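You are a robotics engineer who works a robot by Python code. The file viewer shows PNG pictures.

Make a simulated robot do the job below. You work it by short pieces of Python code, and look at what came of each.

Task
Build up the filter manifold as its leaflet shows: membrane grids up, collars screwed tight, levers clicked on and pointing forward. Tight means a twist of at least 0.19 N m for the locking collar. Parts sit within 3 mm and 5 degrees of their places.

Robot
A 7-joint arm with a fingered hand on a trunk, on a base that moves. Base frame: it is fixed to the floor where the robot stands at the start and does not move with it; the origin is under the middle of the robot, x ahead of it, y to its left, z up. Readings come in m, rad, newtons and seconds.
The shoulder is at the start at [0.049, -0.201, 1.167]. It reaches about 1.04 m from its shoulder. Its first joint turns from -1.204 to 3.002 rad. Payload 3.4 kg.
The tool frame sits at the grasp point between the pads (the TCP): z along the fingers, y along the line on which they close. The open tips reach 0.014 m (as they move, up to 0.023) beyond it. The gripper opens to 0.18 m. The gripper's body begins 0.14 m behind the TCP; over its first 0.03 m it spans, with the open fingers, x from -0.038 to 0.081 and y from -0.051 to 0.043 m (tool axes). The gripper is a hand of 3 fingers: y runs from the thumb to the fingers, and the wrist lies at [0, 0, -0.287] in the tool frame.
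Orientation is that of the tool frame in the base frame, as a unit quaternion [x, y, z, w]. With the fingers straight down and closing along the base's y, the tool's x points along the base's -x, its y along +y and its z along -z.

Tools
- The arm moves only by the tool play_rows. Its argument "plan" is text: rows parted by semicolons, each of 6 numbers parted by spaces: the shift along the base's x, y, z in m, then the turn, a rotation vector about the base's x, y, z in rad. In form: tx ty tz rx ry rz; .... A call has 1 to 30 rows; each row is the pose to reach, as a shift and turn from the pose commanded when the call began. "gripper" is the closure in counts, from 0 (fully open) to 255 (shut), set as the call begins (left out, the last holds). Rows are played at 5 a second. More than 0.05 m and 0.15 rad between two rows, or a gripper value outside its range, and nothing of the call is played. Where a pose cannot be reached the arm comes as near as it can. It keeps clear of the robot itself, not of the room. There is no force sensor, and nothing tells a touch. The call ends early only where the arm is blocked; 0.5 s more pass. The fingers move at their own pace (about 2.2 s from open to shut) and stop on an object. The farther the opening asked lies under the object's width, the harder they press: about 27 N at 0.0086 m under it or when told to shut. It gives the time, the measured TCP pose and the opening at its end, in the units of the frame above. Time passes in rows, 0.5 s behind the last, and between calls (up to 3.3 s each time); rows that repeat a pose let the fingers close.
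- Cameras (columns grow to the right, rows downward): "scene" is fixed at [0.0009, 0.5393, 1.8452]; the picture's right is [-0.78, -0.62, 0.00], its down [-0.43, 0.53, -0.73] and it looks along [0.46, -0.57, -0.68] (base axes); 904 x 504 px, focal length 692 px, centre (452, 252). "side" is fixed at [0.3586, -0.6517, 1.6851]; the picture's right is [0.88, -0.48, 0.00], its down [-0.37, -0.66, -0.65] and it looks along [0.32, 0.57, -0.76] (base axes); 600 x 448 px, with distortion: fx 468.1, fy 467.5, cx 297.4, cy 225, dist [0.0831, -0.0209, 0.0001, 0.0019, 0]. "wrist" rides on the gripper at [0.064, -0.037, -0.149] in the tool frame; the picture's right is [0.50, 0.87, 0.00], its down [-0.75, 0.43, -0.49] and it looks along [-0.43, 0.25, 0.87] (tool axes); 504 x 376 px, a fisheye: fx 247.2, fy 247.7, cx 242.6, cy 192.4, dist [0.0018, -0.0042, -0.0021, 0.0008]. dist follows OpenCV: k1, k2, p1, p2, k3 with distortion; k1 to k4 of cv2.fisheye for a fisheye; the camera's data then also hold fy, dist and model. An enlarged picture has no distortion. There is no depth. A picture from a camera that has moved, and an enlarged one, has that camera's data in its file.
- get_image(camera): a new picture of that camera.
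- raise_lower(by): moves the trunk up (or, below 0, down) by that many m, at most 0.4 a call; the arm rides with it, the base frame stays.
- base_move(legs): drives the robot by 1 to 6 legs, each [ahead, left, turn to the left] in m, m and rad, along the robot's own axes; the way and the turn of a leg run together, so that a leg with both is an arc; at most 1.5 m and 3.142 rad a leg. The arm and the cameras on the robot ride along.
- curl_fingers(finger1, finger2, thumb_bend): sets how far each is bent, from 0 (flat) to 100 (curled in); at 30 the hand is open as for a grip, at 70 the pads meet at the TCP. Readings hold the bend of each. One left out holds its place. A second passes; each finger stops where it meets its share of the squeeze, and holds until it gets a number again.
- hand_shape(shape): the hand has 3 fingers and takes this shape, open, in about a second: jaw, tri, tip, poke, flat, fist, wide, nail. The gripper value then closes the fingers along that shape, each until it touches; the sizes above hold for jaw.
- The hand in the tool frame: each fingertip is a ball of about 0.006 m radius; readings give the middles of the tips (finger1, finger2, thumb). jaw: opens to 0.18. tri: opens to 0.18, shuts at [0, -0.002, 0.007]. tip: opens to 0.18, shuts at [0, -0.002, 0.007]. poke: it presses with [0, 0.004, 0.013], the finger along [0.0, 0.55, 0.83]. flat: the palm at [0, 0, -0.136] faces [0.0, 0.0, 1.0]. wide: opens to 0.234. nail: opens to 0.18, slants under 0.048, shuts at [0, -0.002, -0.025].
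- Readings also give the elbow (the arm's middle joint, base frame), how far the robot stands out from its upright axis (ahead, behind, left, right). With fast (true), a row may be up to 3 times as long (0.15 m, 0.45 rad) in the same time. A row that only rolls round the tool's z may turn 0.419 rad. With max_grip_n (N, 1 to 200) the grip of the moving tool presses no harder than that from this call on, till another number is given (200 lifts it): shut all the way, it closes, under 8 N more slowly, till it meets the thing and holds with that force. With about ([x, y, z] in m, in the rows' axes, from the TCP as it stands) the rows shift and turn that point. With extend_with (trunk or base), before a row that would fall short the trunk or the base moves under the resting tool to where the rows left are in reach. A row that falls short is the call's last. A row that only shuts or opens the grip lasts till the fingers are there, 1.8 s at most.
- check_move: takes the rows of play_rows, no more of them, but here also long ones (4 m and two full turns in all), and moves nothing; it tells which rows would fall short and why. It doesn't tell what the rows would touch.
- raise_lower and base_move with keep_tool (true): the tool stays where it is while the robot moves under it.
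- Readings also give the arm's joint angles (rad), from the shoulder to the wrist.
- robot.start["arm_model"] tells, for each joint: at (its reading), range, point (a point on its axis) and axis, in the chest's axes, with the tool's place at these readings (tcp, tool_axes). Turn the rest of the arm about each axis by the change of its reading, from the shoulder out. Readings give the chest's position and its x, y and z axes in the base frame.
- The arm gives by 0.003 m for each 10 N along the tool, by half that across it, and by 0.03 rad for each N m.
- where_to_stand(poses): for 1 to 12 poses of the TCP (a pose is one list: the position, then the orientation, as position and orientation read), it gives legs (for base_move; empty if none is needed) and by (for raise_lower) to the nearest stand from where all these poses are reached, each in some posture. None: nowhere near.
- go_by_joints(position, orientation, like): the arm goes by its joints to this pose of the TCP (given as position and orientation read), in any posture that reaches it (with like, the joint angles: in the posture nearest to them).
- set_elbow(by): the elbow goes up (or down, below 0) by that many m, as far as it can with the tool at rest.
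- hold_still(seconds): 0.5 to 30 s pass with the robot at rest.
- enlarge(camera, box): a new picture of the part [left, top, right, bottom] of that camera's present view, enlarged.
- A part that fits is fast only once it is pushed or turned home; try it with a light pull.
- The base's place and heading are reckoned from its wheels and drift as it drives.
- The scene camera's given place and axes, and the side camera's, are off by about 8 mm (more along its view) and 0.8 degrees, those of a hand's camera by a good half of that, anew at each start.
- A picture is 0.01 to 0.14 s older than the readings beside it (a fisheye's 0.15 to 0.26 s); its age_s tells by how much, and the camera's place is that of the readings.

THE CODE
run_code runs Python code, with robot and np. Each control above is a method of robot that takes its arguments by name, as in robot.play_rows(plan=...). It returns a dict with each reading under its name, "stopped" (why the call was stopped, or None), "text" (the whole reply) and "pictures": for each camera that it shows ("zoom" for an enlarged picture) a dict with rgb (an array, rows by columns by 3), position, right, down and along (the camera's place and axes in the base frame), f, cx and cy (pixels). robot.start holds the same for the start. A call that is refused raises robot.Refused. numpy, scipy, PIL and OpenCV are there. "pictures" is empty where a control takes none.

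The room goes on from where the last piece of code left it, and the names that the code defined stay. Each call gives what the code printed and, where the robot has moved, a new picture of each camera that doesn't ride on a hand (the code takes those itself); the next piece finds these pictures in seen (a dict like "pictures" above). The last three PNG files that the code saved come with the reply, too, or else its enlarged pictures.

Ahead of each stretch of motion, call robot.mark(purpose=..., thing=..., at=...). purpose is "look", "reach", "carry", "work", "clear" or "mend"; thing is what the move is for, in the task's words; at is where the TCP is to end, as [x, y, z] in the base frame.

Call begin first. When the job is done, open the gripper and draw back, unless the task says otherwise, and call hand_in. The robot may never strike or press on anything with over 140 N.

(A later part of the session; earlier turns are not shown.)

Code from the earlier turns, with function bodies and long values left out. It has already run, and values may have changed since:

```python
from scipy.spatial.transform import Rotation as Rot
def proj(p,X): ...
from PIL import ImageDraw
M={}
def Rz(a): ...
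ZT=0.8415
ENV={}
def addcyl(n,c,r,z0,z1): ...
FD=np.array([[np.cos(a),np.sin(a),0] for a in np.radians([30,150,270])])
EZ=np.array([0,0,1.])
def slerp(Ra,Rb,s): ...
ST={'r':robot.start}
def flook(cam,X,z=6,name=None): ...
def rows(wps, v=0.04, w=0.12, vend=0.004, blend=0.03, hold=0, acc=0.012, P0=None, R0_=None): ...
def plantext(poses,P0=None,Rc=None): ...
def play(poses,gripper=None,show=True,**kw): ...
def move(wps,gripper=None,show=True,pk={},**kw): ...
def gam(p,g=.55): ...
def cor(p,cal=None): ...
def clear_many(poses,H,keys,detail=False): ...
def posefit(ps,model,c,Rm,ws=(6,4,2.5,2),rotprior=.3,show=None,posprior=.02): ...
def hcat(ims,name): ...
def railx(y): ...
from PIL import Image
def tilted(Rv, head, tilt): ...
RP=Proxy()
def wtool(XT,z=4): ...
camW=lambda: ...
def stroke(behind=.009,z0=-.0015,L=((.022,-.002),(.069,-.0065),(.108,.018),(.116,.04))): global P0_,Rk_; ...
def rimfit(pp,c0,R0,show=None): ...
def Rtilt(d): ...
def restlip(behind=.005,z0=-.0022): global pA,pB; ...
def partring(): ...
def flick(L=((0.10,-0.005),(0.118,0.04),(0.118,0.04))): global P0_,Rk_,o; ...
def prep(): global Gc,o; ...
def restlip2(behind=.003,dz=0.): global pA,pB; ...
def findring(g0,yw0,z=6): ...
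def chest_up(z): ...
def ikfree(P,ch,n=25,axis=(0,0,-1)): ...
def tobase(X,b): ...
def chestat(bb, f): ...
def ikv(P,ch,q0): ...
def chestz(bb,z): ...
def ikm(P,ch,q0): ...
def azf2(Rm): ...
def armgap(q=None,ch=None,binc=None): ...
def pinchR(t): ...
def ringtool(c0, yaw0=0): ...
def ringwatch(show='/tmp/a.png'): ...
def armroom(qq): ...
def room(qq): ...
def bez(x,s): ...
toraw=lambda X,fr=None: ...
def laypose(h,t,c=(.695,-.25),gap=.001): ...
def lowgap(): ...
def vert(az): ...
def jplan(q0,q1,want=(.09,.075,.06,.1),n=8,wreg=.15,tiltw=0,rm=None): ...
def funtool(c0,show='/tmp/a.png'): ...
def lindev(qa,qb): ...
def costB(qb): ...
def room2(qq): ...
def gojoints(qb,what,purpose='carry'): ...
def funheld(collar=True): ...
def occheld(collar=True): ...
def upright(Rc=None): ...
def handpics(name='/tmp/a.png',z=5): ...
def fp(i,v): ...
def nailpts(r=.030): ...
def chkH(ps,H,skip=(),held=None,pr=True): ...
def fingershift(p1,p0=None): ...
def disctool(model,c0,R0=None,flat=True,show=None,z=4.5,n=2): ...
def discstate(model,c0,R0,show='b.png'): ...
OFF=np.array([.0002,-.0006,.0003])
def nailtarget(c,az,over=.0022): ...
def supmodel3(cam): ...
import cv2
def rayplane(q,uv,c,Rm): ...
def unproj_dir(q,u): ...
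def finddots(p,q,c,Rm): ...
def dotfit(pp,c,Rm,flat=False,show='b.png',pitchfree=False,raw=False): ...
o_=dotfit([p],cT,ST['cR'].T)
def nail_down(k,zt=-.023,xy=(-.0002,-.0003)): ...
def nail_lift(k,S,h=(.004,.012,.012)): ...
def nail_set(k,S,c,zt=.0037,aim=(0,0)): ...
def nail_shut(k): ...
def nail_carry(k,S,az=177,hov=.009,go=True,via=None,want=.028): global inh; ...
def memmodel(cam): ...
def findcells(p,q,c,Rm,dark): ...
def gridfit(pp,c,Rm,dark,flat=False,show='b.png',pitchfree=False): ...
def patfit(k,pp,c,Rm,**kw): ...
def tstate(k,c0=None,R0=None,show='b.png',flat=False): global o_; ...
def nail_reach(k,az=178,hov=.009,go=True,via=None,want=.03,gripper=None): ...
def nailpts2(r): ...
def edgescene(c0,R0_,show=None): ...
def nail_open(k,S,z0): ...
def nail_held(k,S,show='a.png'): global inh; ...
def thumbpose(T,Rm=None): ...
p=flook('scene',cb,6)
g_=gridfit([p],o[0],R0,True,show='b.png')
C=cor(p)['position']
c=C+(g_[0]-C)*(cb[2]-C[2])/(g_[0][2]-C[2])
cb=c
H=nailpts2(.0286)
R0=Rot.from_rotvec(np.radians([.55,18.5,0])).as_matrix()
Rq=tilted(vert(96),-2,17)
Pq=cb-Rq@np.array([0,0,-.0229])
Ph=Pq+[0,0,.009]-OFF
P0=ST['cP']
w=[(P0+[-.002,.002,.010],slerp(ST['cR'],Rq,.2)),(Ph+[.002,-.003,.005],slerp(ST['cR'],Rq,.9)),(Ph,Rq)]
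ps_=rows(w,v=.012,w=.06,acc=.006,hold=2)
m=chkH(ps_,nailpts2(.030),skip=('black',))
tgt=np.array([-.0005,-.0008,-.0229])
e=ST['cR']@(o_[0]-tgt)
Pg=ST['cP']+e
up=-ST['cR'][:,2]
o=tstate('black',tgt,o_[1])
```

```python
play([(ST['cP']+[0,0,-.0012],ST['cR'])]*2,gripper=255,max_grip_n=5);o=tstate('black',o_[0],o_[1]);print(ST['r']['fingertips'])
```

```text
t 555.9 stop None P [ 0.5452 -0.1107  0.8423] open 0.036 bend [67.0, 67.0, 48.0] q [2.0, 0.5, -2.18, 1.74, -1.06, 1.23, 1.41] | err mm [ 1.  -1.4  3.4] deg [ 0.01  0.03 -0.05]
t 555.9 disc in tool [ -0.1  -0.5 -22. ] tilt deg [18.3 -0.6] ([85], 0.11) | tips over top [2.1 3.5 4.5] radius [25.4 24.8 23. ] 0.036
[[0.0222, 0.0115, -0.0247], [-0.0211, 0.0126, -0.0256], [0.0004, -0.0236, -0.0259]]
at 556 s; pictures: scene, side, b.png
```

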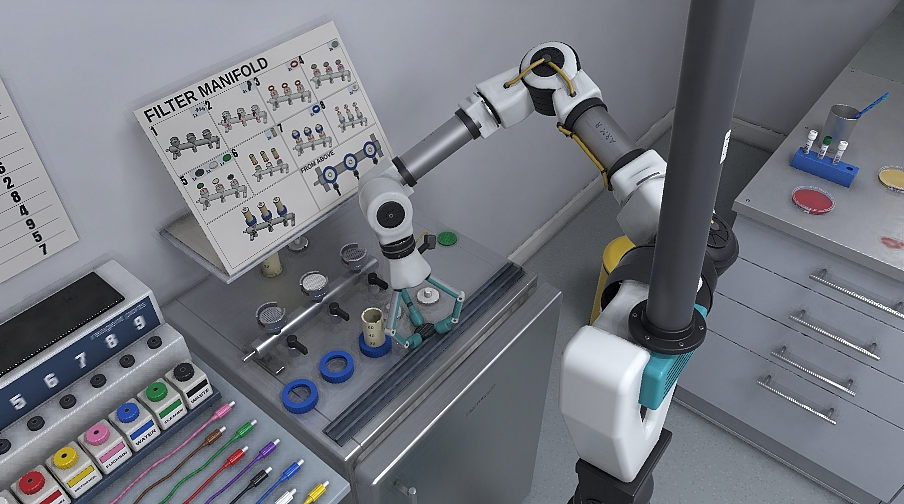

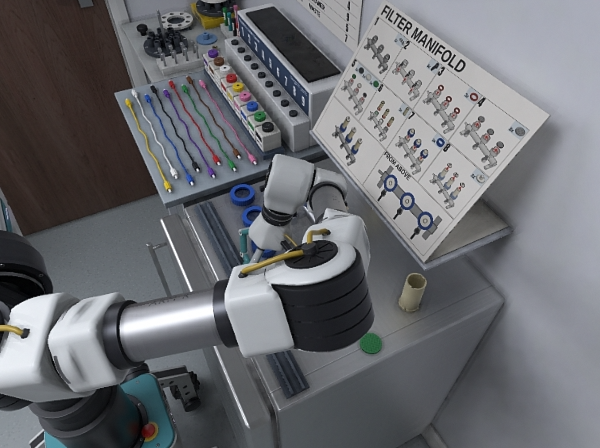

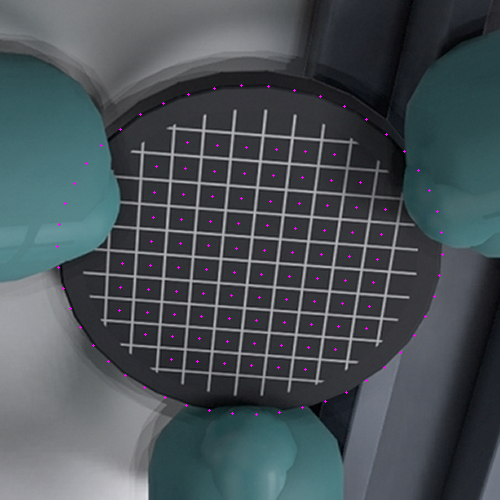

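```python
OF2=np.array([.0004,-.0008,.0008]);iT=np.array([-.0006,-.0004,-.022])
xr=railx(cb[1]);print(xr)
def dpose(c,az,tl,hd=-2): Rm=tilted(vert(az),hd,tl);return (np.array(c)-Rm@iT-OF2,Rm)
ps_=[dpose([.5495,cb[1],.8675],94.5,11),dpose([.542,cb[1],.8725],92,4),dpose([.529,cb[1],.872],89,0),dpose([xr,cb[1],.870],88,0),dpose([xr,cb[1],.8672],88,0)]
m=chkH(ps_,nailpts2(.0235),skip=('black',));r=RP.check_move(plan=plantext(ps_))['text'].split('\n')[0];print(r)
if r.startswith('every') and m[0]>0:
    RP.mark(purpose='mend',thing='black membrane onto the rails',at=[float(v) for v in ps_[-1][0]]);play(ps_+ps_[-1:])
    hcat([gam(flook('scene',np.array([xr,cb[1],.867]),6),.7),gam(wtool(iT,3),.7)],'/tmp/a.png')
    o=tstate('black',iT)
```

```text
0.519129296257511
5 rail f0c | 8 rail f1c | 5 rail f0c | 4 rail f2c | 2 rail f2c
every row is in reach
t 557.5 stop None P [ 0.518  -0.1105  0.8461] open 0.036 bend [67.0, 67.0, 48.0] q [2.14, 0.52, -2.19, 2.07, -1.36, 1.07, 1.94] | err mm [-0.1 -0.1  1.7] deg [ 0.2   0.11 -0.07]
t 557.5 disc in tool [ -0.3  -0.5 -21.7] tilt deg [ 0.5 -0.2] ([85], 0.12) | tips over top [3.5 3.  4.4] radius [24.4 23.2 23.1] 0.036
at 557 s; pictures: scene, side, a.png, b.png
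```

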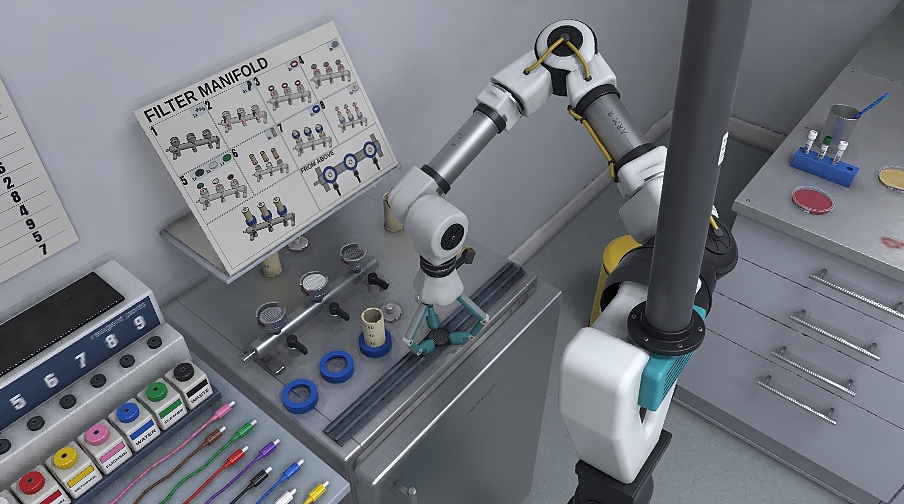

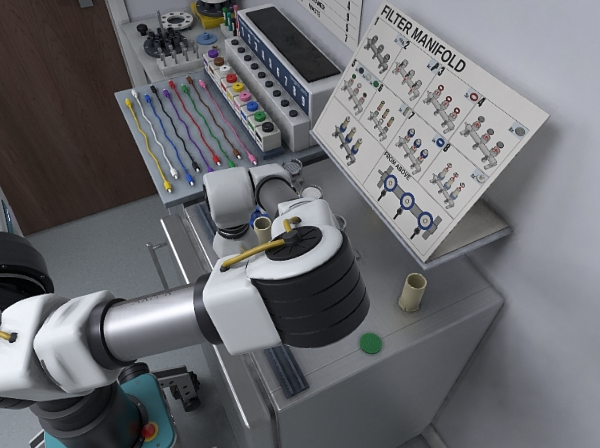

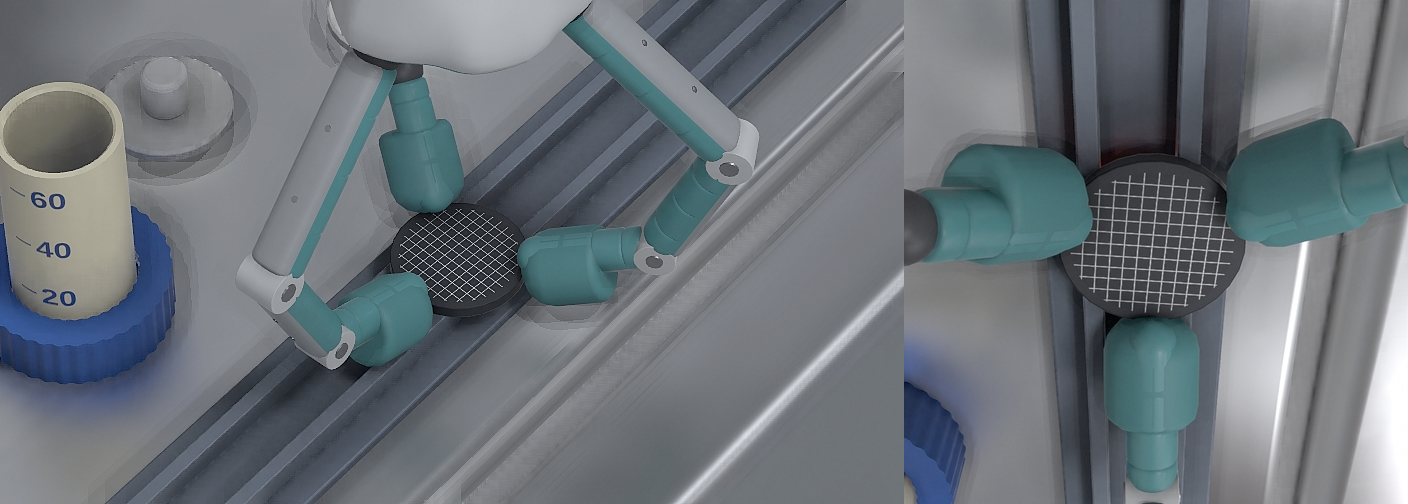

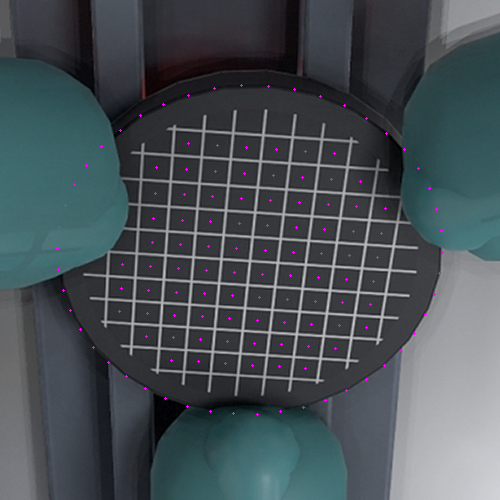

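```python
def railcheck(k,c0):
    p,o=edgescene(np.array([c0[0],c0[1],.8669]),np.eye(3));c=o[0];print('on rails at',c.round(4),'off centre mm %.1f'%((c[0]-railx(c[1]))*1000),o[2]);M[k]=(c.copy(),.02115);addcyl(k,c,.02115,.8628,.867);return c
play([(ST['cP'],ST['cR'])],gripper=187)
o=tstate('black',o_[0],o_[1],show=None);c=railcheck('black',[xr,cb[1]])
dx=np.clip((c[0]-railx(c[1]))*.6,-.002,.002);xy=(ST['cR'].T@np.array([dx,0,0]))[:2]+[-.0002,-.0002]
o=nail_down('black',zt=-.0272,xy=tuple(xy))
```

```text
t 558.6 stop None P [ 0.5177 -0.1108  0.8451] open 0.048 bend [63.0, 64.0, 48.0] q [2.13, 0.52, -2.19, 2.07, -1.36, 1.07, 1.94] | err mm [-0.4 -0.4  0.7] deg [ 0.09  0.31 -0.07]
t 558.6 disc in tool [ -0.3  -0.1 -22.7] tilt deg [-0.4  0.1] ([88], 0.12) | tips over top [2.8 2.1 2.2] radius [30.5 29.6 29.7] 0.048
on rails at [ 0.5212 -0.1104  0.8669] off centre mm 2.1 (37, 0.51)
t 559.5 stop None P [ 0.5175 -0.1113  0.8404] open 0.048 bend [63.0, 64.0, 48.0] q [2.13, 0.52, -2.19, 2.08, -1.38, 1.06, 1.95] | err mm [ 0.7 -1.   0.5] deg [ 0.09  0.31 -0.07]
t 559.5 disc in tool [ -1.1  -0.9 -25.9] tilt deg [-0.4  0.1] ([88], 0.12) | tips over top [-0.4 -1.  -1. ] radius [31.6 31.2 28.9] 0.048
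at 560 s; pictures: scene, side, b.png
```

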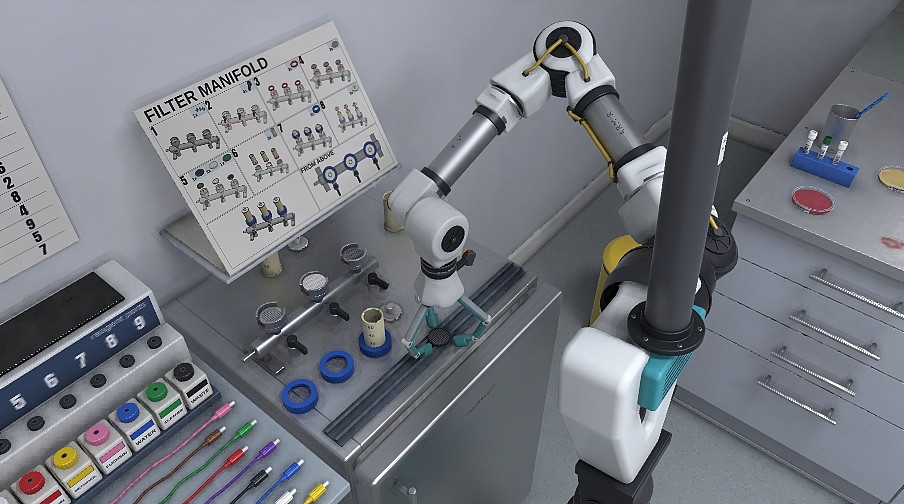

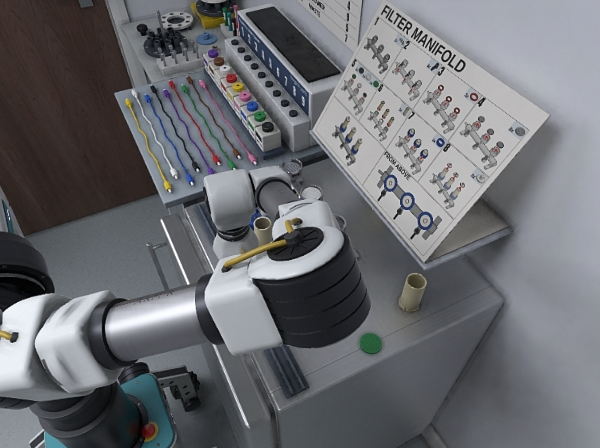

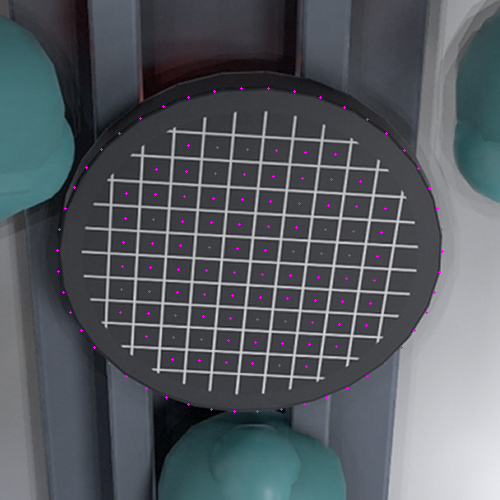

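```python
def railoff(show='a.png'):
    # rail edges seen by the hand camera, as x offsets (mm, world) from the tool axis
    p=wtool(o_[0],2.6);q=cor(p);Rw=ST['cR'];ex=Rw.T@Rz(-1.87)@np.array([1,0,0.]);ey=Rw.T@Rz(-1.87)@np.array([0,1,0.]);z=o_[0][2]+.0041
    xs=np.arange(-.03,.03,.0001);ys=np.arange(-.05,.05,.0001)
    Pp=xs[None,:,None]*ex+ys[::-1,None,None]*ey+np.array([0,0,z]);uv=proj(q,Pp.reshape(-1,3)).reshape(len(ys),len(xs),2).astype(np.float32)
    im=cv2.remap(gam(p,.6),uv[...,0],uv[...,1],cv2.INTER_LINEAR);im=Image.fromarray(im);d=ImageDraw.Draw(im)
    for x in (-12.5,-8.5,0,8.5,12.5): d.line([300+x*10,0,300+x*10,1000],fill=(255,255,0) if x else (255,0,0))
    im.save('/tmp/'+show)
railoff()
p=flook('scene',np.array([.518,-.111,.8669]));g_=gridfit([p],np.array([.5175,-.1112,.8669]),np.eye(3),True,flat=True,show='b.png');C=cor(p)['position'];c=C+(g_[0]-C)*(.8669-C[2])/(g_[0][2]-C[2]);print(c,(c[0]-railx(c[1]))*1000,g_[2])
```

```text
[ 0.5162 -0.1105  0.8669] -2.9433900302434646 ([88], 0.09)
at 560 s; pictures: a.png, b.png
```

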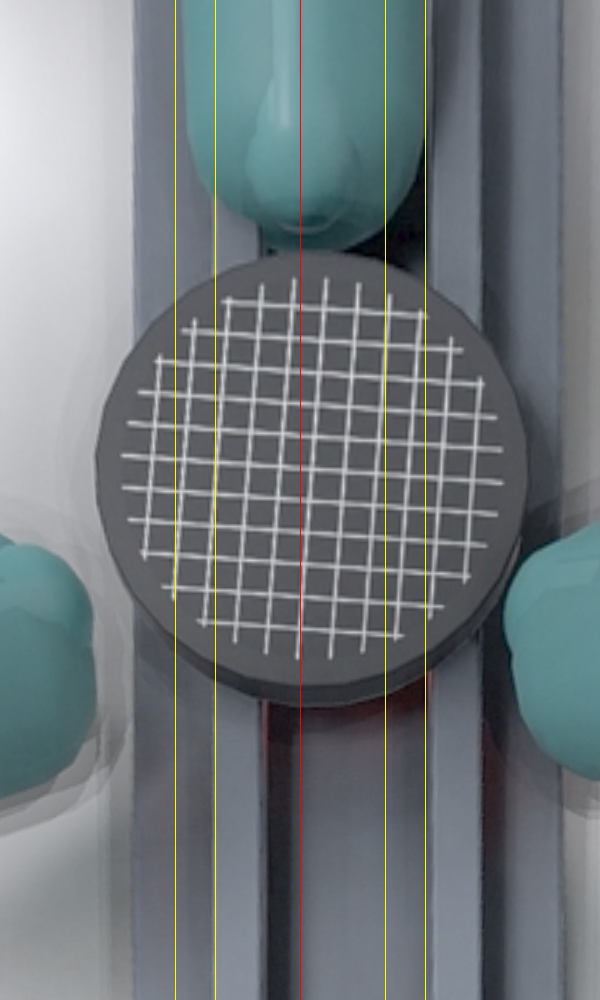

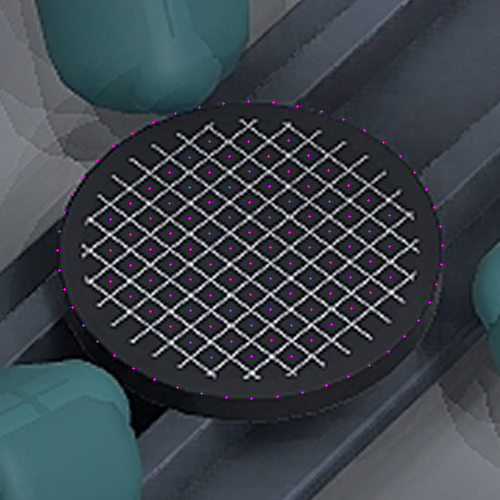

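```python
M['black']=(c.copy(),.02115);addcyl('black',c,.02115,.8628,.867)
move([(ST['cP']+[.003,0,-.0003],ST['cR'])],v=.003,acc=.003,vend=.002,hold=2)
o=tstate('black',o_[0]-ST['cR'].T@np.array([.003,0,0])+[0,0,-.001],o_[1]);railoff()
```

```text
t 560.4 stop None P [ 0.5207 -0.1112  0.8412] open 0.048 bend [63.0, 64.0, 48.0] q [2.13, 0.52, -2.19, 2.07, -1.37, 1.06, 1.94] | err mm [ 0.9 -0.9  1.6] deg [0.25 0.26 0.13]
t 560.4 disc in tool [  0.2   1.  -27.5] tilt deg [-0.4  0.1] ([88], 0.12) | tips over top [-1.9 -2.5 -2.6] radius [29.6 29.7 30.8] 0.048
at 560 s; pictures: scene, side, b.png, a.png
```

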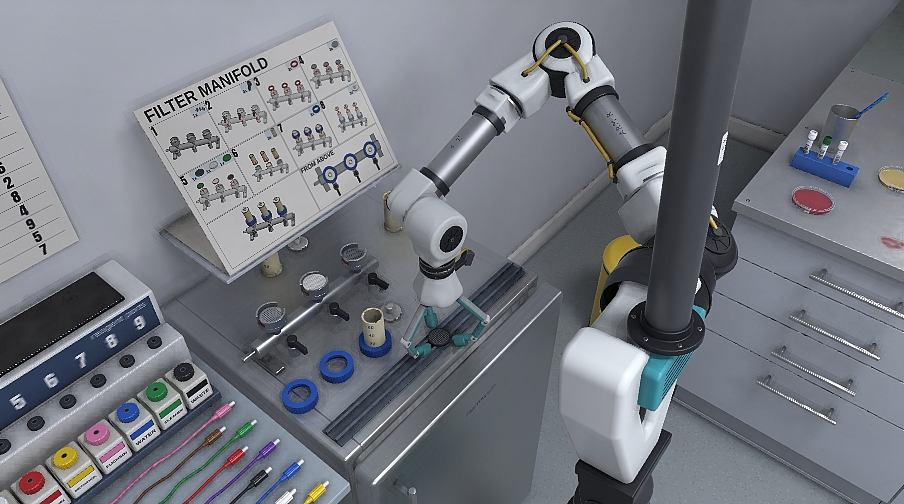

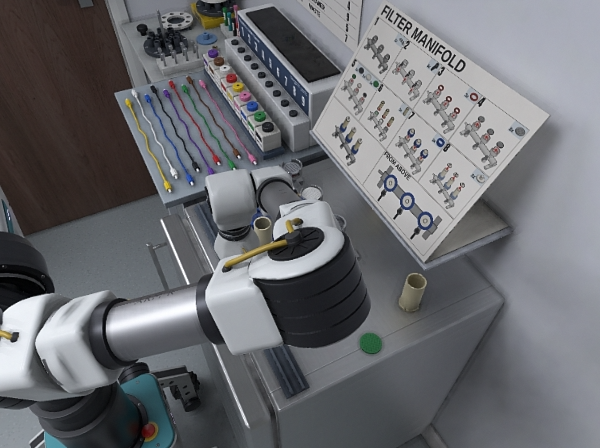

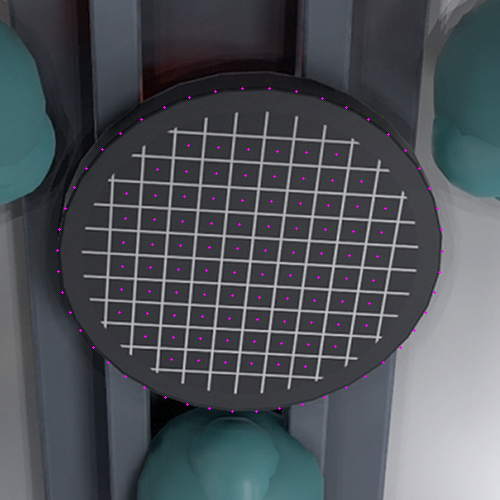

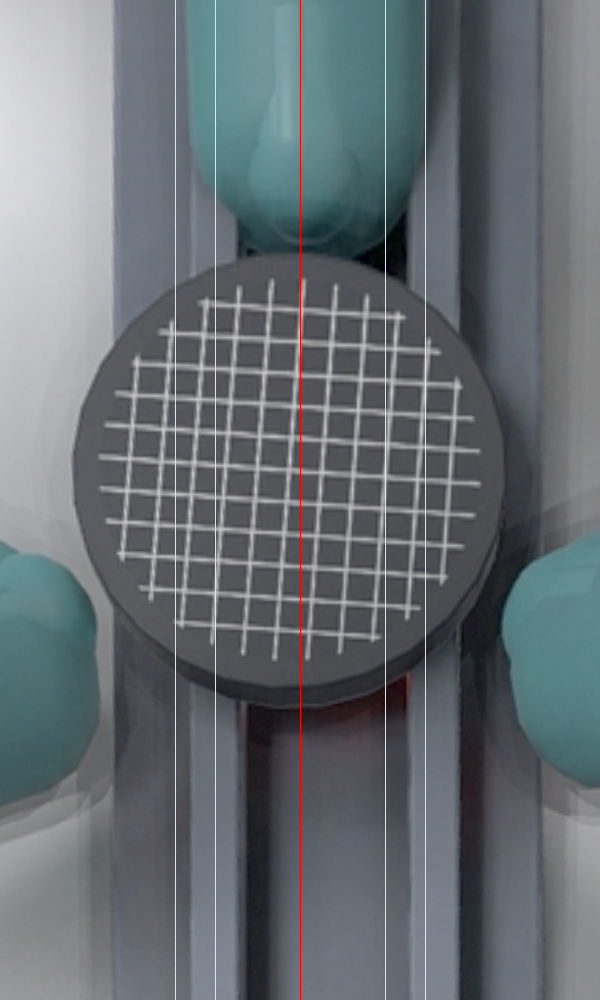

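```python
play([(ST['cP']+[.0005,0,0],ST['cR'])]*2,gripper=255,max_grip_n=5);o=tstate('black',o_[0]*[.3,.3,1],o_[1]);print(ST['r']['fingertips'])
if .038<ST['r']['opening']<.042:
    o=nail_lift('black','R',h=(.004,.010,.010,.010));print(ST['r']['fingertips'])
    nail_carry('black','R',hov=.0155,go=False,want=.026)
```

```text
t 561.6 stop None P [ 0.5198 -0.1114  0.8411] open 0.0391 bend [66.0, 67.0, 48.0] q [2.13, 0.52, -2.19, 2.06, -1.37, 1.06, 1.94] | err mm [-0.5 -1.1  1.5] deg [0.09 0.31 0.03]
t 561.6 disc in tool [ -0.8   1.2 -27.9] tilt deg [-0.  -0.4] ([88], 0.12) | tips over top [-2.6 -3.1 -3.2] radius [25.1 24.4 26.3] 0.0391
[[0.0217, 0.0124, -0.0252], [-0.022, 0.0132, -0.025], [-0.0002, -0.0251, -0.0246]]
t 562.5 stop None P [ 0.5206 -0.1123  0.8509] open 0.0388 bend [66.0, 66.0, 48.0] q [2.14, 0.52, -2.18, 2.07, -1.35, 1.08, 1.93] | err mm [ 0.3 -2.   1.3] deg [-0.01  0.26  0.03]
t 562.5 disc in tool [ -0.9   1.3 -27.9] tilt deg [0.  0.5] ([88], 0.12) | tips over top [-2.8 -2.7 -1.5] radius [25.2 24.2 26.1] 0.0388
[[0.0217, 0.0124, -0.0252], [-0.022, 0.0132, -0.025], [0.0004, -0.0248, -0.0265]]
13 rail f2c | 24 rail f0c | 38 rail f0c | 32 fun1 f1b | 29 fun1 f1b | 34 fun1 f1c | 44 fun1 f1c | 44 cupR f2c | 39 cupR f2c | 37 cupR f2c | 39 cupR f2c | 38 cupR f2c | 31 cupR f2c | 24 cupR f2c | 18 cupR f2c | 14 cupR f2c | 7 cupR f2c | 3 cupR f2c | 3 cupR f2c | 3 cupR f2c
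every row is in reach
[[ 0.52  -0.11   0.866]
 [ 0.588 -0.113  0.921]
 [ 0.649 -0.115  0.963]
 [ 0.697 -0.117  0.977]
 [ 0.727 -0.118  0.949]
 [ 0.731 -0.118  0.939]] [np.float64(88.0), np.float64(110.0), np.float64(133.0), np.float64(155.0), np.float64(177.0), np.float64(177.0)]
at 563 s; pictures: scene, side, b.png
```

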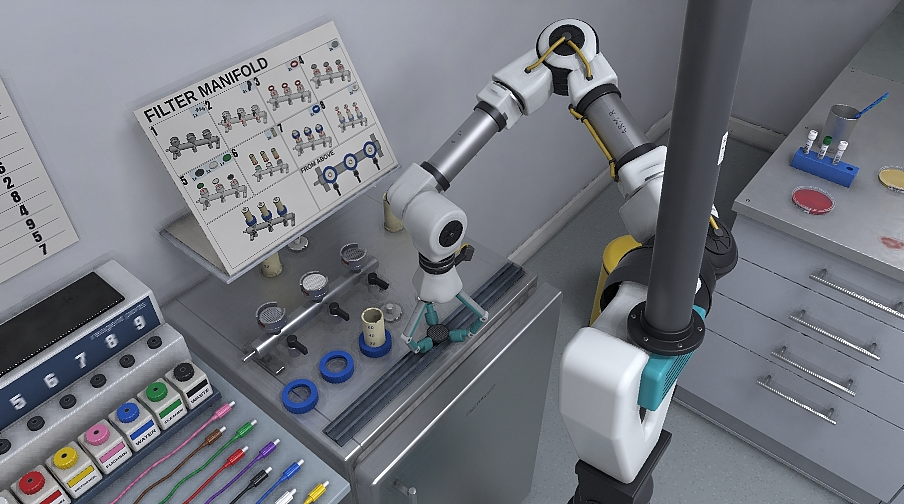

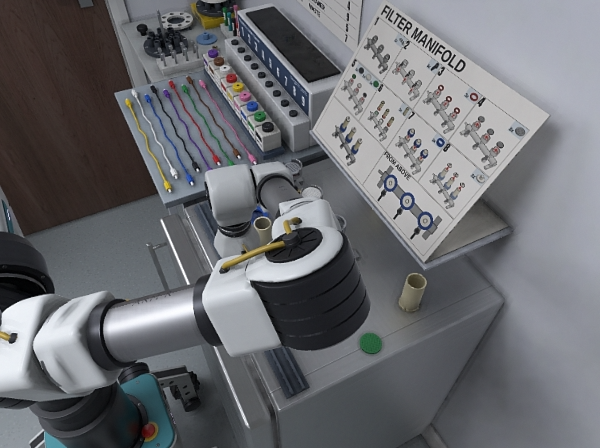

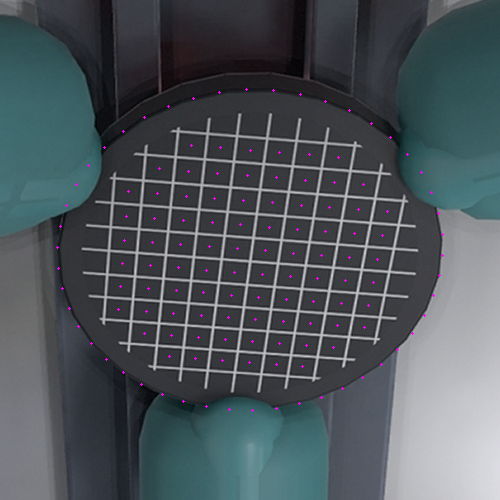

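```python
c=nail_carry('black','R',hov=.0155,want=.026)
if ST['ok']: c=nail_set('black','R',c,zt=.0103,aim=(-.0003,0))
```

```text
13 rail f2c | 24 rail f0c | 38 rail f0c | 32 fun1 f1b | 29 fun1 f1b | 34 fun1 f1c | 44 fun1 f1c | 44 cupR f2c | 39 cupR f2c | 37 cupR f2c | 39 cupR f2c | 38 cupR f2c | 31 cupR f2c | 24 cupR f2c | 18 cupR f2c | 14 cupR f2c | 7 cupR f2c | 3 cupR f2c | 3 cupR f2c | 3 cupR f2c
every row is in reach
t 566.6 stop None P [ 0.7321 -0.1178  0.9394] open 0.0387 bend [66.0, 66.0, 48.0] q [1.99, 0.46, -1.93, 1.34, -1.24, 1.44, -0.17] | err mm [ 1.3 -0.1  0.8] deg [ 0.01 -0.03 -0.2 ]
t 566.6 disc in tool [ -0.7   1.5 -27.7] tilt deg [ 0.4 -1. ] ([88], 0.12) | tips over top [-2.7 -2.7 -1.6] radius [26.1 24.3 25.8] 0.0387
resect 0.53 ['cupL 32/68', 'lid2 40/48', 'cupR 21/34', 'green 18/48', 'cupM 9/28'] true-cmd mm [-0.1 -0.4  1.1] deg [-0.21 -0.1  -0.12] true-read [-1.5 -0.3  0.3]
wrist [-0.7 -0.1 15.6] scene [-0.6  0.5 15.6] dz -0.6 (39, 0.85) tilt [ 0.3 -0.8]
t 567.7 stop None P [ 0.7315 -0.1192  0.9332] open 0.0387 bend [66.0, 66.0, 48.0] q [1.98, 0.46, -1.93, 1.35, -1.25, 1.44, -0.17] | err mm [ 0.4 -1.3 -0.1] deg [ 0.01 -0.03 -0.2 ]
t 567.7 disc in tool [ -0.6   1.5 -27.8] tilt deg [ 0.4 -1. ] ([88], 0.12) | tips over top [-2.8 -2.8 -1.7] radius [26.1 24.4 25.8] 0.0387
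resect 0.51 ['cupL 36/68', 'cupR 18/35', 'lid2 41/48', 'green 15/48', 'cupM 6/29'] true-cmd mm [-0.3 -0.2  0.5] deg [-0.15  0.02 -0.11] true-read [-0.6  1.1  0.6]
wrist [-0.2 -0.1 10. ] scene [-0.3 -0.1 10. ] dz -0.4 (39, 0.9) tilt [ 0.4 -0.9]
at 568 s; pictures: scene, side, a.png, b.png
```

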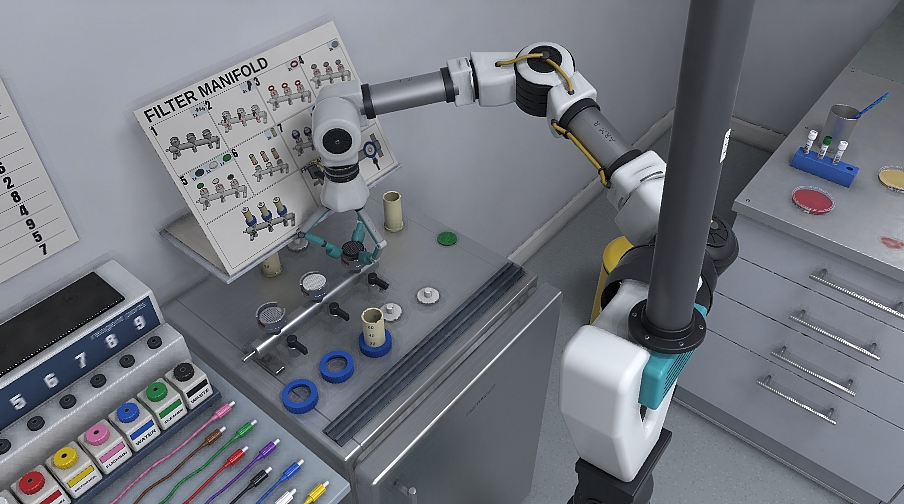

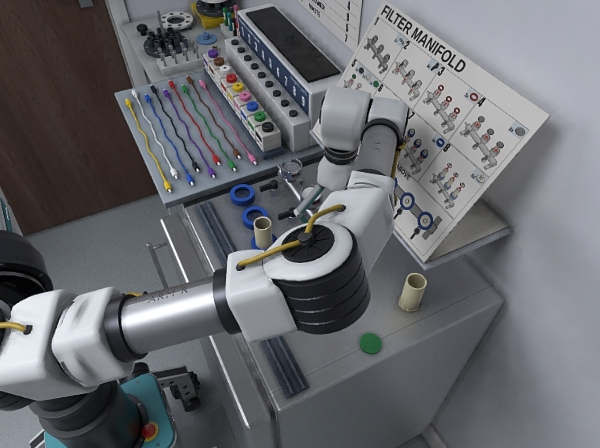

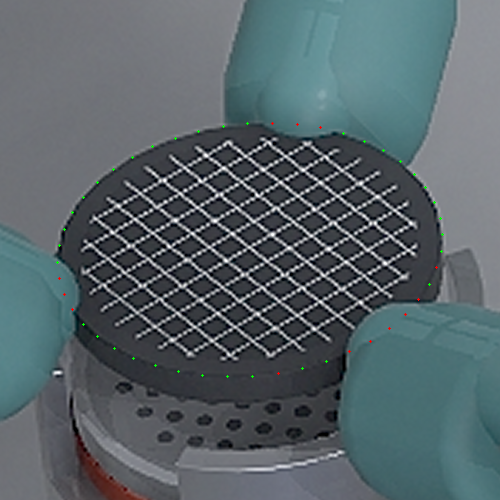

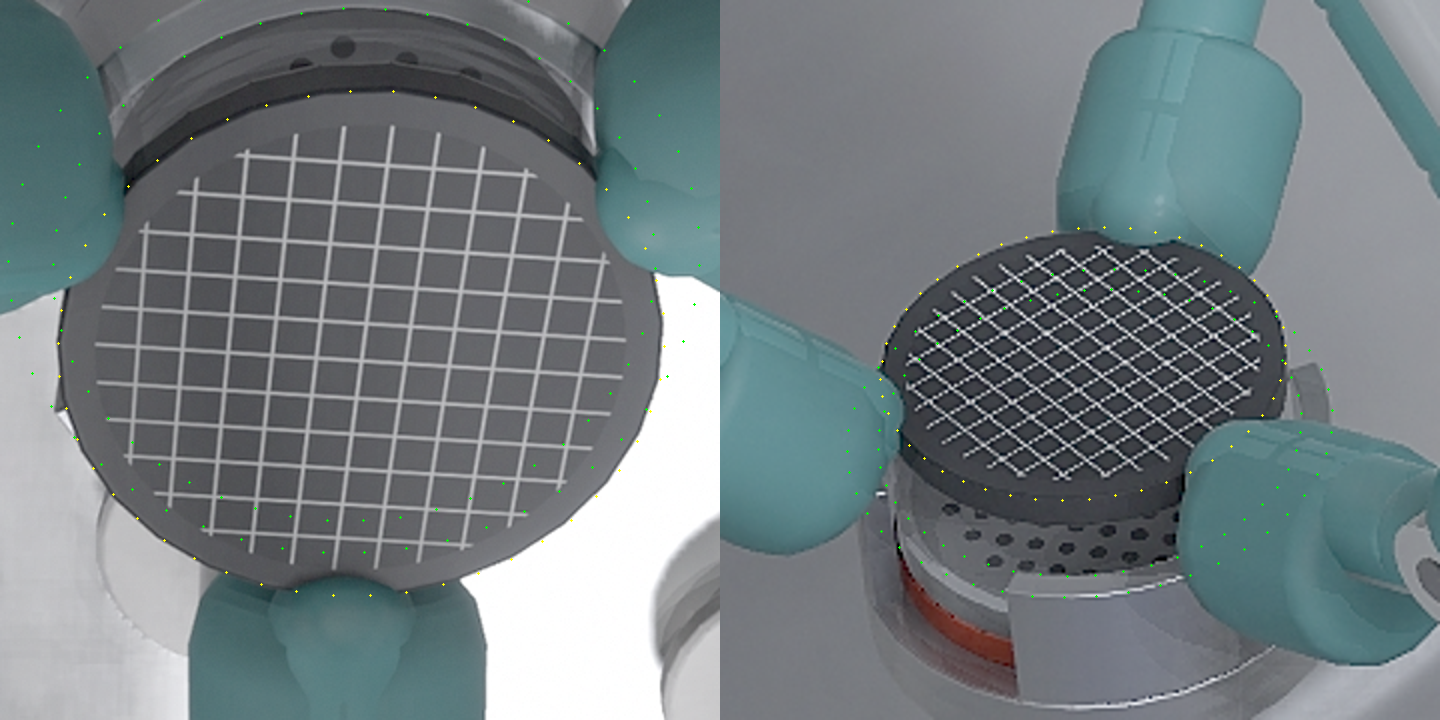

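```python
nail_open('black','R',-.0037)
keys=[k for k in ENV if k not in('green','table','wall')]
H=nailpts2(.030);g=M['green'][0]
for az in range(85,280,10):
    print(az,clear_many([nailtarget(g,az)],H,keys,True)[0],end='; ')
print(railx(-.33))
hcat([gam(flook('scene',np.array([.6,-.34,ZT]),4),.7)],'/tmp/b.png')
```

```text
t 569.0 stop None P [ 0.7316 -0.1192  0.9333] open 0.0479 bend [63.0, 64.0, 48.0] q [1.98, 0.46, -1.93, 1.35, -1.25, 1.44, -0.17] | err mm [ 0.5 -1.3  0. ] deg [ 0.01 -0.03 -0.2 ]
resect 0.53 ['cupR 38/68', 'cupL 29/68', 'lid2 42/48', 'green 13/39', 'cupM 9/25'] true-cmd mm [ 0.2 -0.6 -0.3] deg [-0.05  0.2  -0.09] true-read [-0.3  0.7 -0.3]
in cup R [ 0.6 -0.4 -4.1] tilt [ 0.3 -0.1] ([88], 0.12)
85 (64.0, 'shelf', 'palm'); 95 (56.5, 'fun2', 'f2a'); 105 (41.2, 'fun2', 'f2a'); 115 (26.8, 'fun2', 'f2a'); 125 (15.2, 'fun2', 'f2a'); 135 (9.4, 'fun2', 'f2a'); 145 (12.2, 'fun2', 'f2a'); 155 (22.1, 'fun2', 'f2a'); 165 (29.5, 'shelf', 'cam'); 175 (18.1, 'shelf', 'cam'); 185 (12.1, 'shelf', 'cam'); 195 (14.3, 'shelf', 'cam'); 205 (19.5, 'shelf', 'cam'); 215 (26.8, 'shelf', 'cam'); 225 (36.1, 'shelf', 'cam'); 235 (28.7, 'fun2', 'f0a'); 245 (18.0, 'fun2', 'f0a'); 255 (12.8, 'fun2', 'f0a'); 265 (15.3, 'fun2', 'f0a'); 275 (24.3, 'fun2', 'f0a'); 0.51168
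at 569 s; pictures: scene, side, a.png, c.png, b.png
```

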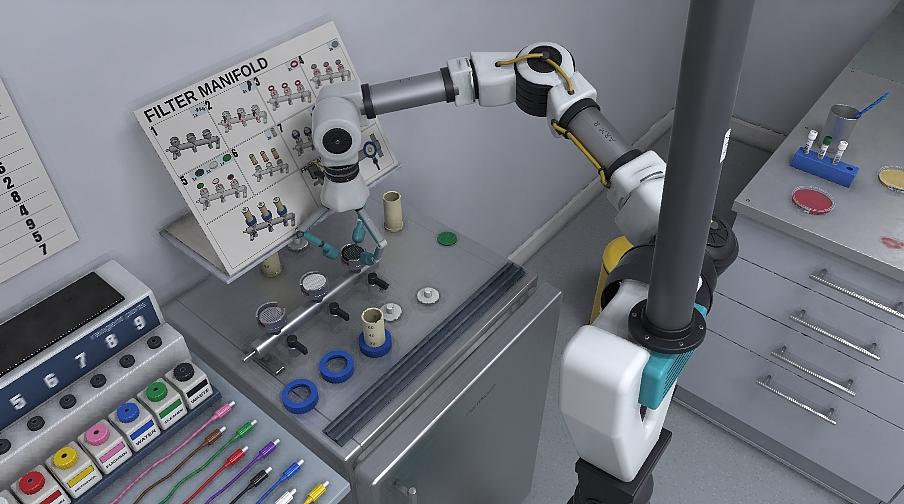

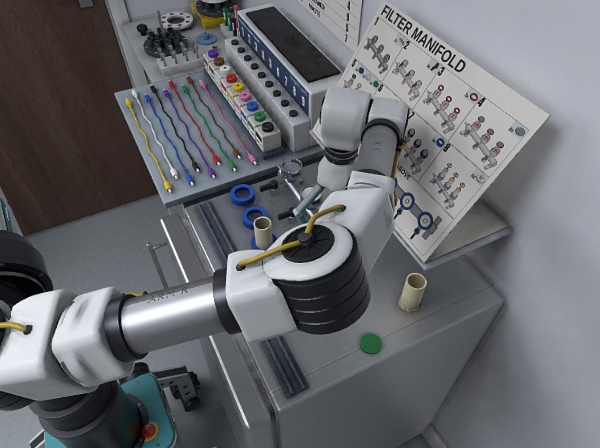

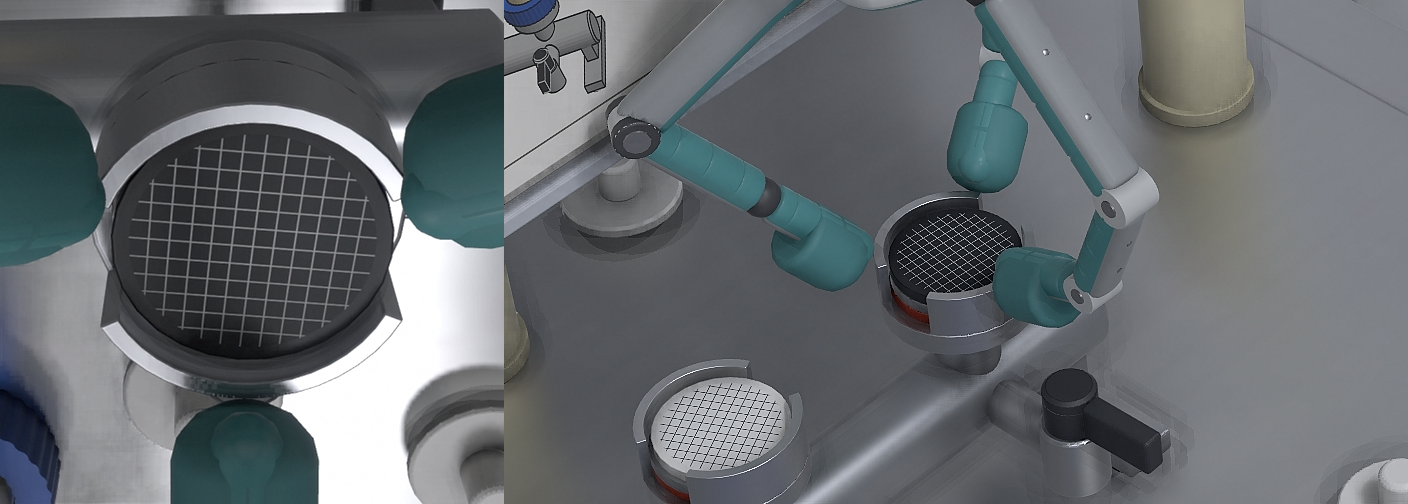

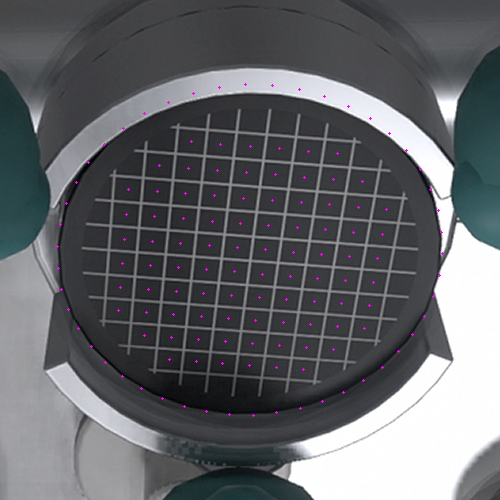

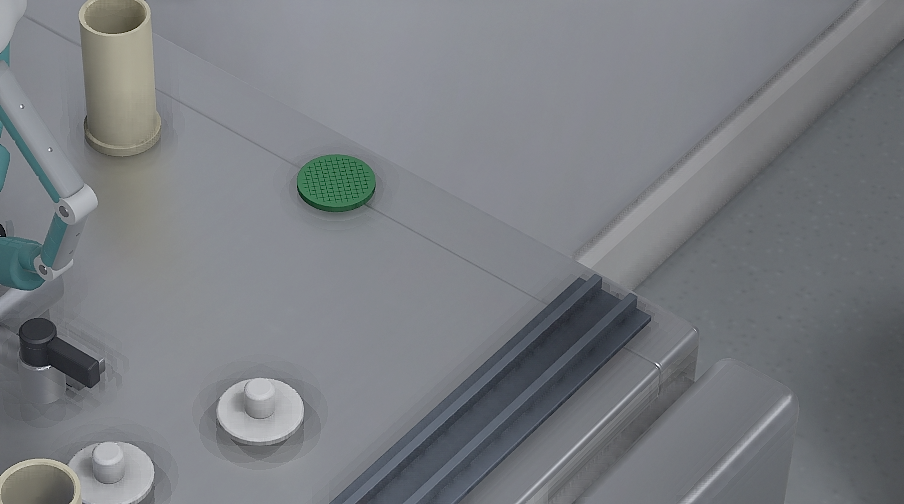

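```python
ENV.pop('black',None)
Pg,Rg=nailtarget(M['green'][0],213)
o=nail_reach('green',213,via=[(ST['cP']+[-.006,0,.016],ST['cR']),(np.array([.685,-.20,.955]),slerp(ST['cR'],Rg,.4)),(np.array([.665,-.30,.91]),Rg),(Pg+[-.008,.006,.04],Rg)],want=.028)
if o is not None and abs(o[0][2]+.013)<.003 and np.hypot(*o[0][:2])<.004: o=nail_down('green',zt=-.0232,xy=(-.0004,-.0002))
```

```text
9 cupR f2c | 21 cupR f2c | 32 shelf f0b | 37 shelf f0b | 36 shelf f0b | 30 shelf f0a | 26 shelf f0a | 37 shelf f0a | 30 shelf cam | 16 green f1c | 9 green f1c | 6 green f2c | 6 green f2c | 6 green f2c
every row is in reach
t 571.9 stop None P [ 0.6807 -0.346   0.8404] open 0.0483 bend [63.0, 63.0, 48.0] q [1.94, 0.98, -2.02, 1.61, -1.43, 1.34, -1.04] | err mm [ 1.4 -1.9 -0.3] deg [ 0.34  0.24 -0.03]
t 571.9 disc in tool [  1.3   1.  -14. ] tilt deg [0.  0.2] ([86], 0.11) | tips over top [10.  10.5 11. ] radius [28.3 31.5 30.8] 0.0483
t 573.0 stop None P [ 0.6821 -0.3461  0.8318] open 0.0478 bend [63.0, 63.0, 48.0] q [1.92, 0.98, -2.02, 1.6, -1.44, 1.32, -1.04] | err mm [ 1.  -0.9  0.3] deg [ 0.34  0.12 -0.03]
t 573.0 disc in tool [ -0.7  -0.4 -23. ] tilt deg [0.  0.1] ([88], 0.11) | tips over top [0.9 1.4 1.9] radius [30.8 30.4 29.4] 0.0478
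at 573 s; pictures: scene, side, b.png
```

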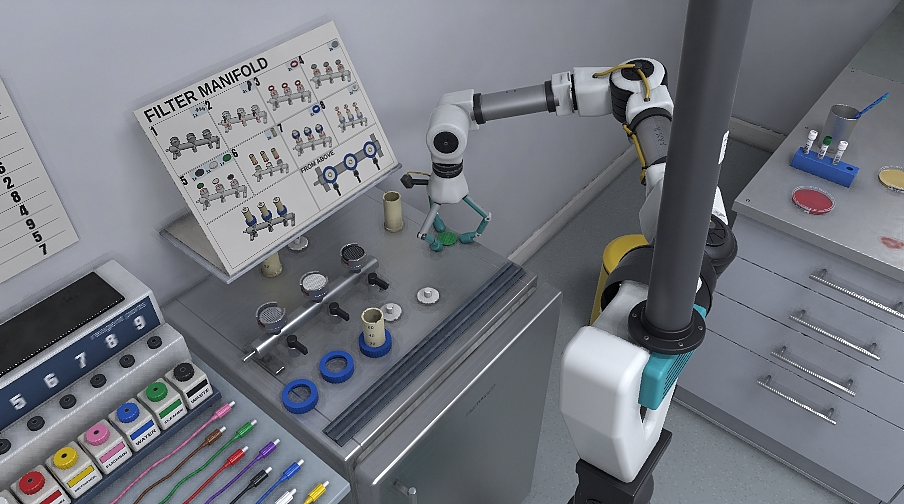

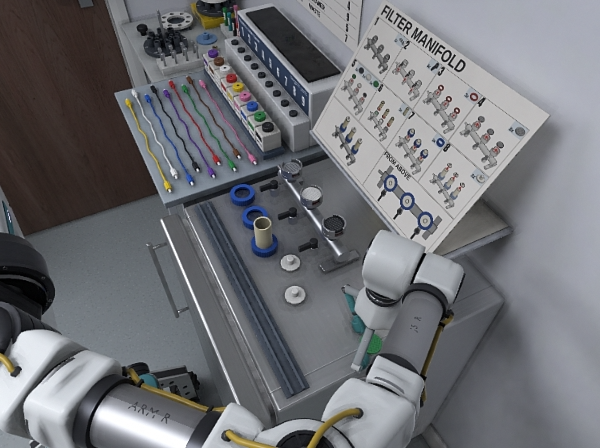

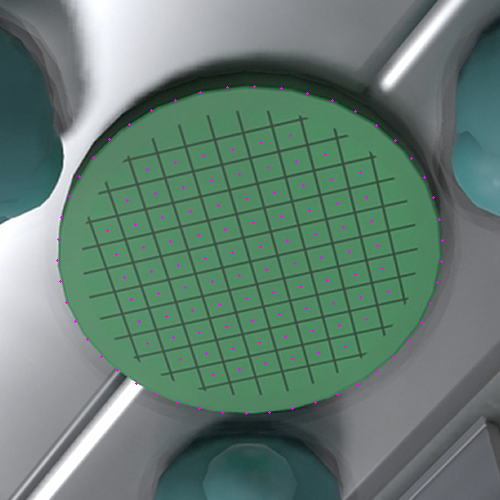

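```python
play([(ST['cP']+[0,0,-.0005],ST['cR'])],gripper=255,max_grip_n=5);o=tstate('green',o_[0],o_[1],show=None)
P0=ST['cP'].copy();R0_=ST['cR'].copy();R1=vert(208);P1=np.array([.603,-.305,P0[2]+.0002])
ps_=[(P0+(P1-P0)*s+[0,0,z],slerp(R0_,R1,s)) for s,z in ((.08,.004),(.4,.004),(.8,.0035),(1,.0015),(1,0))]
m=chkH(ps_,nailpts2(.0235),skip=('green','table'))
if .034<ST['r']['opening']<.04 and m[0]>2:
    RP.mark(purpose='carry',thing='green membrane onto the rails',at=[float(railx(-.285)),-.285,.845]);play(ps_)
    o=tstate('green',o_[0],o_[1])
```

```text
t 574.1 stop None P [ 0.6821 -0.3465  0.832 ] open 0.0368 bend [67.0, 67.0, 48.0] q [1.92, 0.98, -2.02, 1.6, -1.44, 1.32, -1.05] | err mm [ 1.  -1.3  1. ] deg [ 0.34  0.12 -0.03]
t 574.1 disc in tool [ -1.2   0.6 -23.4] tilt deg [0.1 0.2] ([88], 0.1) | tips over top [2.  1.8 2.5] radius [24.6 23.  22.6] 0.0368
30 shelf cam | 54 shelf cam | 30 rail f1b | 17 rail f1b | 16 rail f1b
t 575.3 stop None P [ 0.6043 -0.3055  0.8328] open 0.0363 bend [68.0, 67.0, 48.0] q [1.93, 1.04, -2.02, 1.87, -1.51, 1.32, -0.73] | err mm [ 1.3 -0.5  1.6] deg [0.23 0.11 0.15]
t 575.3 disc in tool [ -1.1  -1.1 -21.8] tilt deg [0.3 1.5] ([84], 0.13) | tips over top [3.9 3.  5.3] radius [24.8 24.  21.4] 0.0363
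at 575 s; pictures: scene, side, b.png
```

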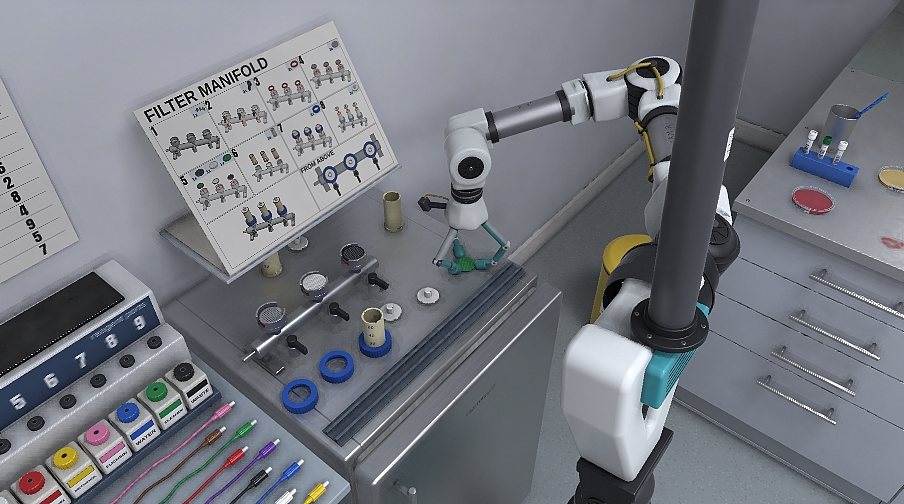

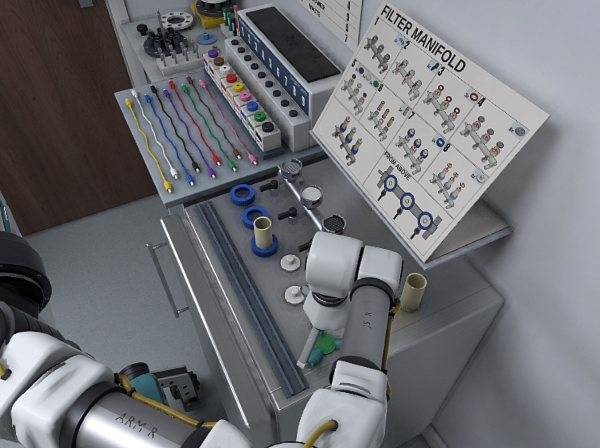

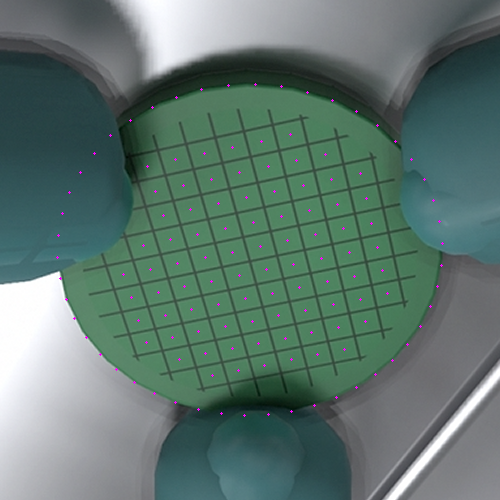

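```python
play([(ST['cP'],ST['cR'])],gripper=189);o=tstate('green',o_[0],o_[1],show=None)
e=ST['cR']@(o_[0]-np.array([-.0005,-.0002,-.0238]));print(e)
move([(ST['cP']+e,ST['cR'])],v=.003,acc=.003,vend=.002)
play([(ST['cP'],ST['cR'])],gripper=255,max_grip_n=5);o=tstate('green',np.array([-.001,0,-.0235]),o_[1])
```

```text
t 576.8 stop None P [ 0.6035 -0.3053  0.8312] open 0.0468 bend [64.0, 64.0, 48.0] q [1.93, 1.04, -2.02, 1.88, -1.52, 1.32, -0.73] | err mm [ 0.5 -0.3  0. ] deg [-0.12 -0.11  0.04]
t 576.8 disc in tool [ -1.3  -1.2 -24. ] tilt deg [ 0.2 -0.2] ([88], 0.1) | tips over top [1.  0.7 2.3] radius [30.8 27.9 27.9] 0.0468
[-0.0007  0.001   0.0002]
t 577.1 stop None P [ 0.6035 -0.3052  0.8315] open 0.0463 bend [64.0, 64.0, 48.0] q [1.93, 1.04, -2.02, 1.88, -1.52, 1.32, -0.73] | err mm [ 1.2 -1.2  0.1] deg [-0.   -0.11  0.04]
t 578.1 stop None P [ 0.6023 -0.3063  0.834 ] open 0.0363 bend [67.0, 67.0, 48.0] q [1.93, 1.04, -2.02, 1.88, -1.52, 1.32, -0.72] | err mm [ 0.  -2.3  2.6] deg [-0.   -0.11  0.04]
t 578.1 disc in tool [ -0.4   0.5 -22.3] tilt deg [ 0.2 -0.2] ([88], 0.11) | tips over top [2.9 3.  3.8] radius [24.9 23.2 23.3] 0.0363
at 578 s; pictures: scene, side, b.png
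```

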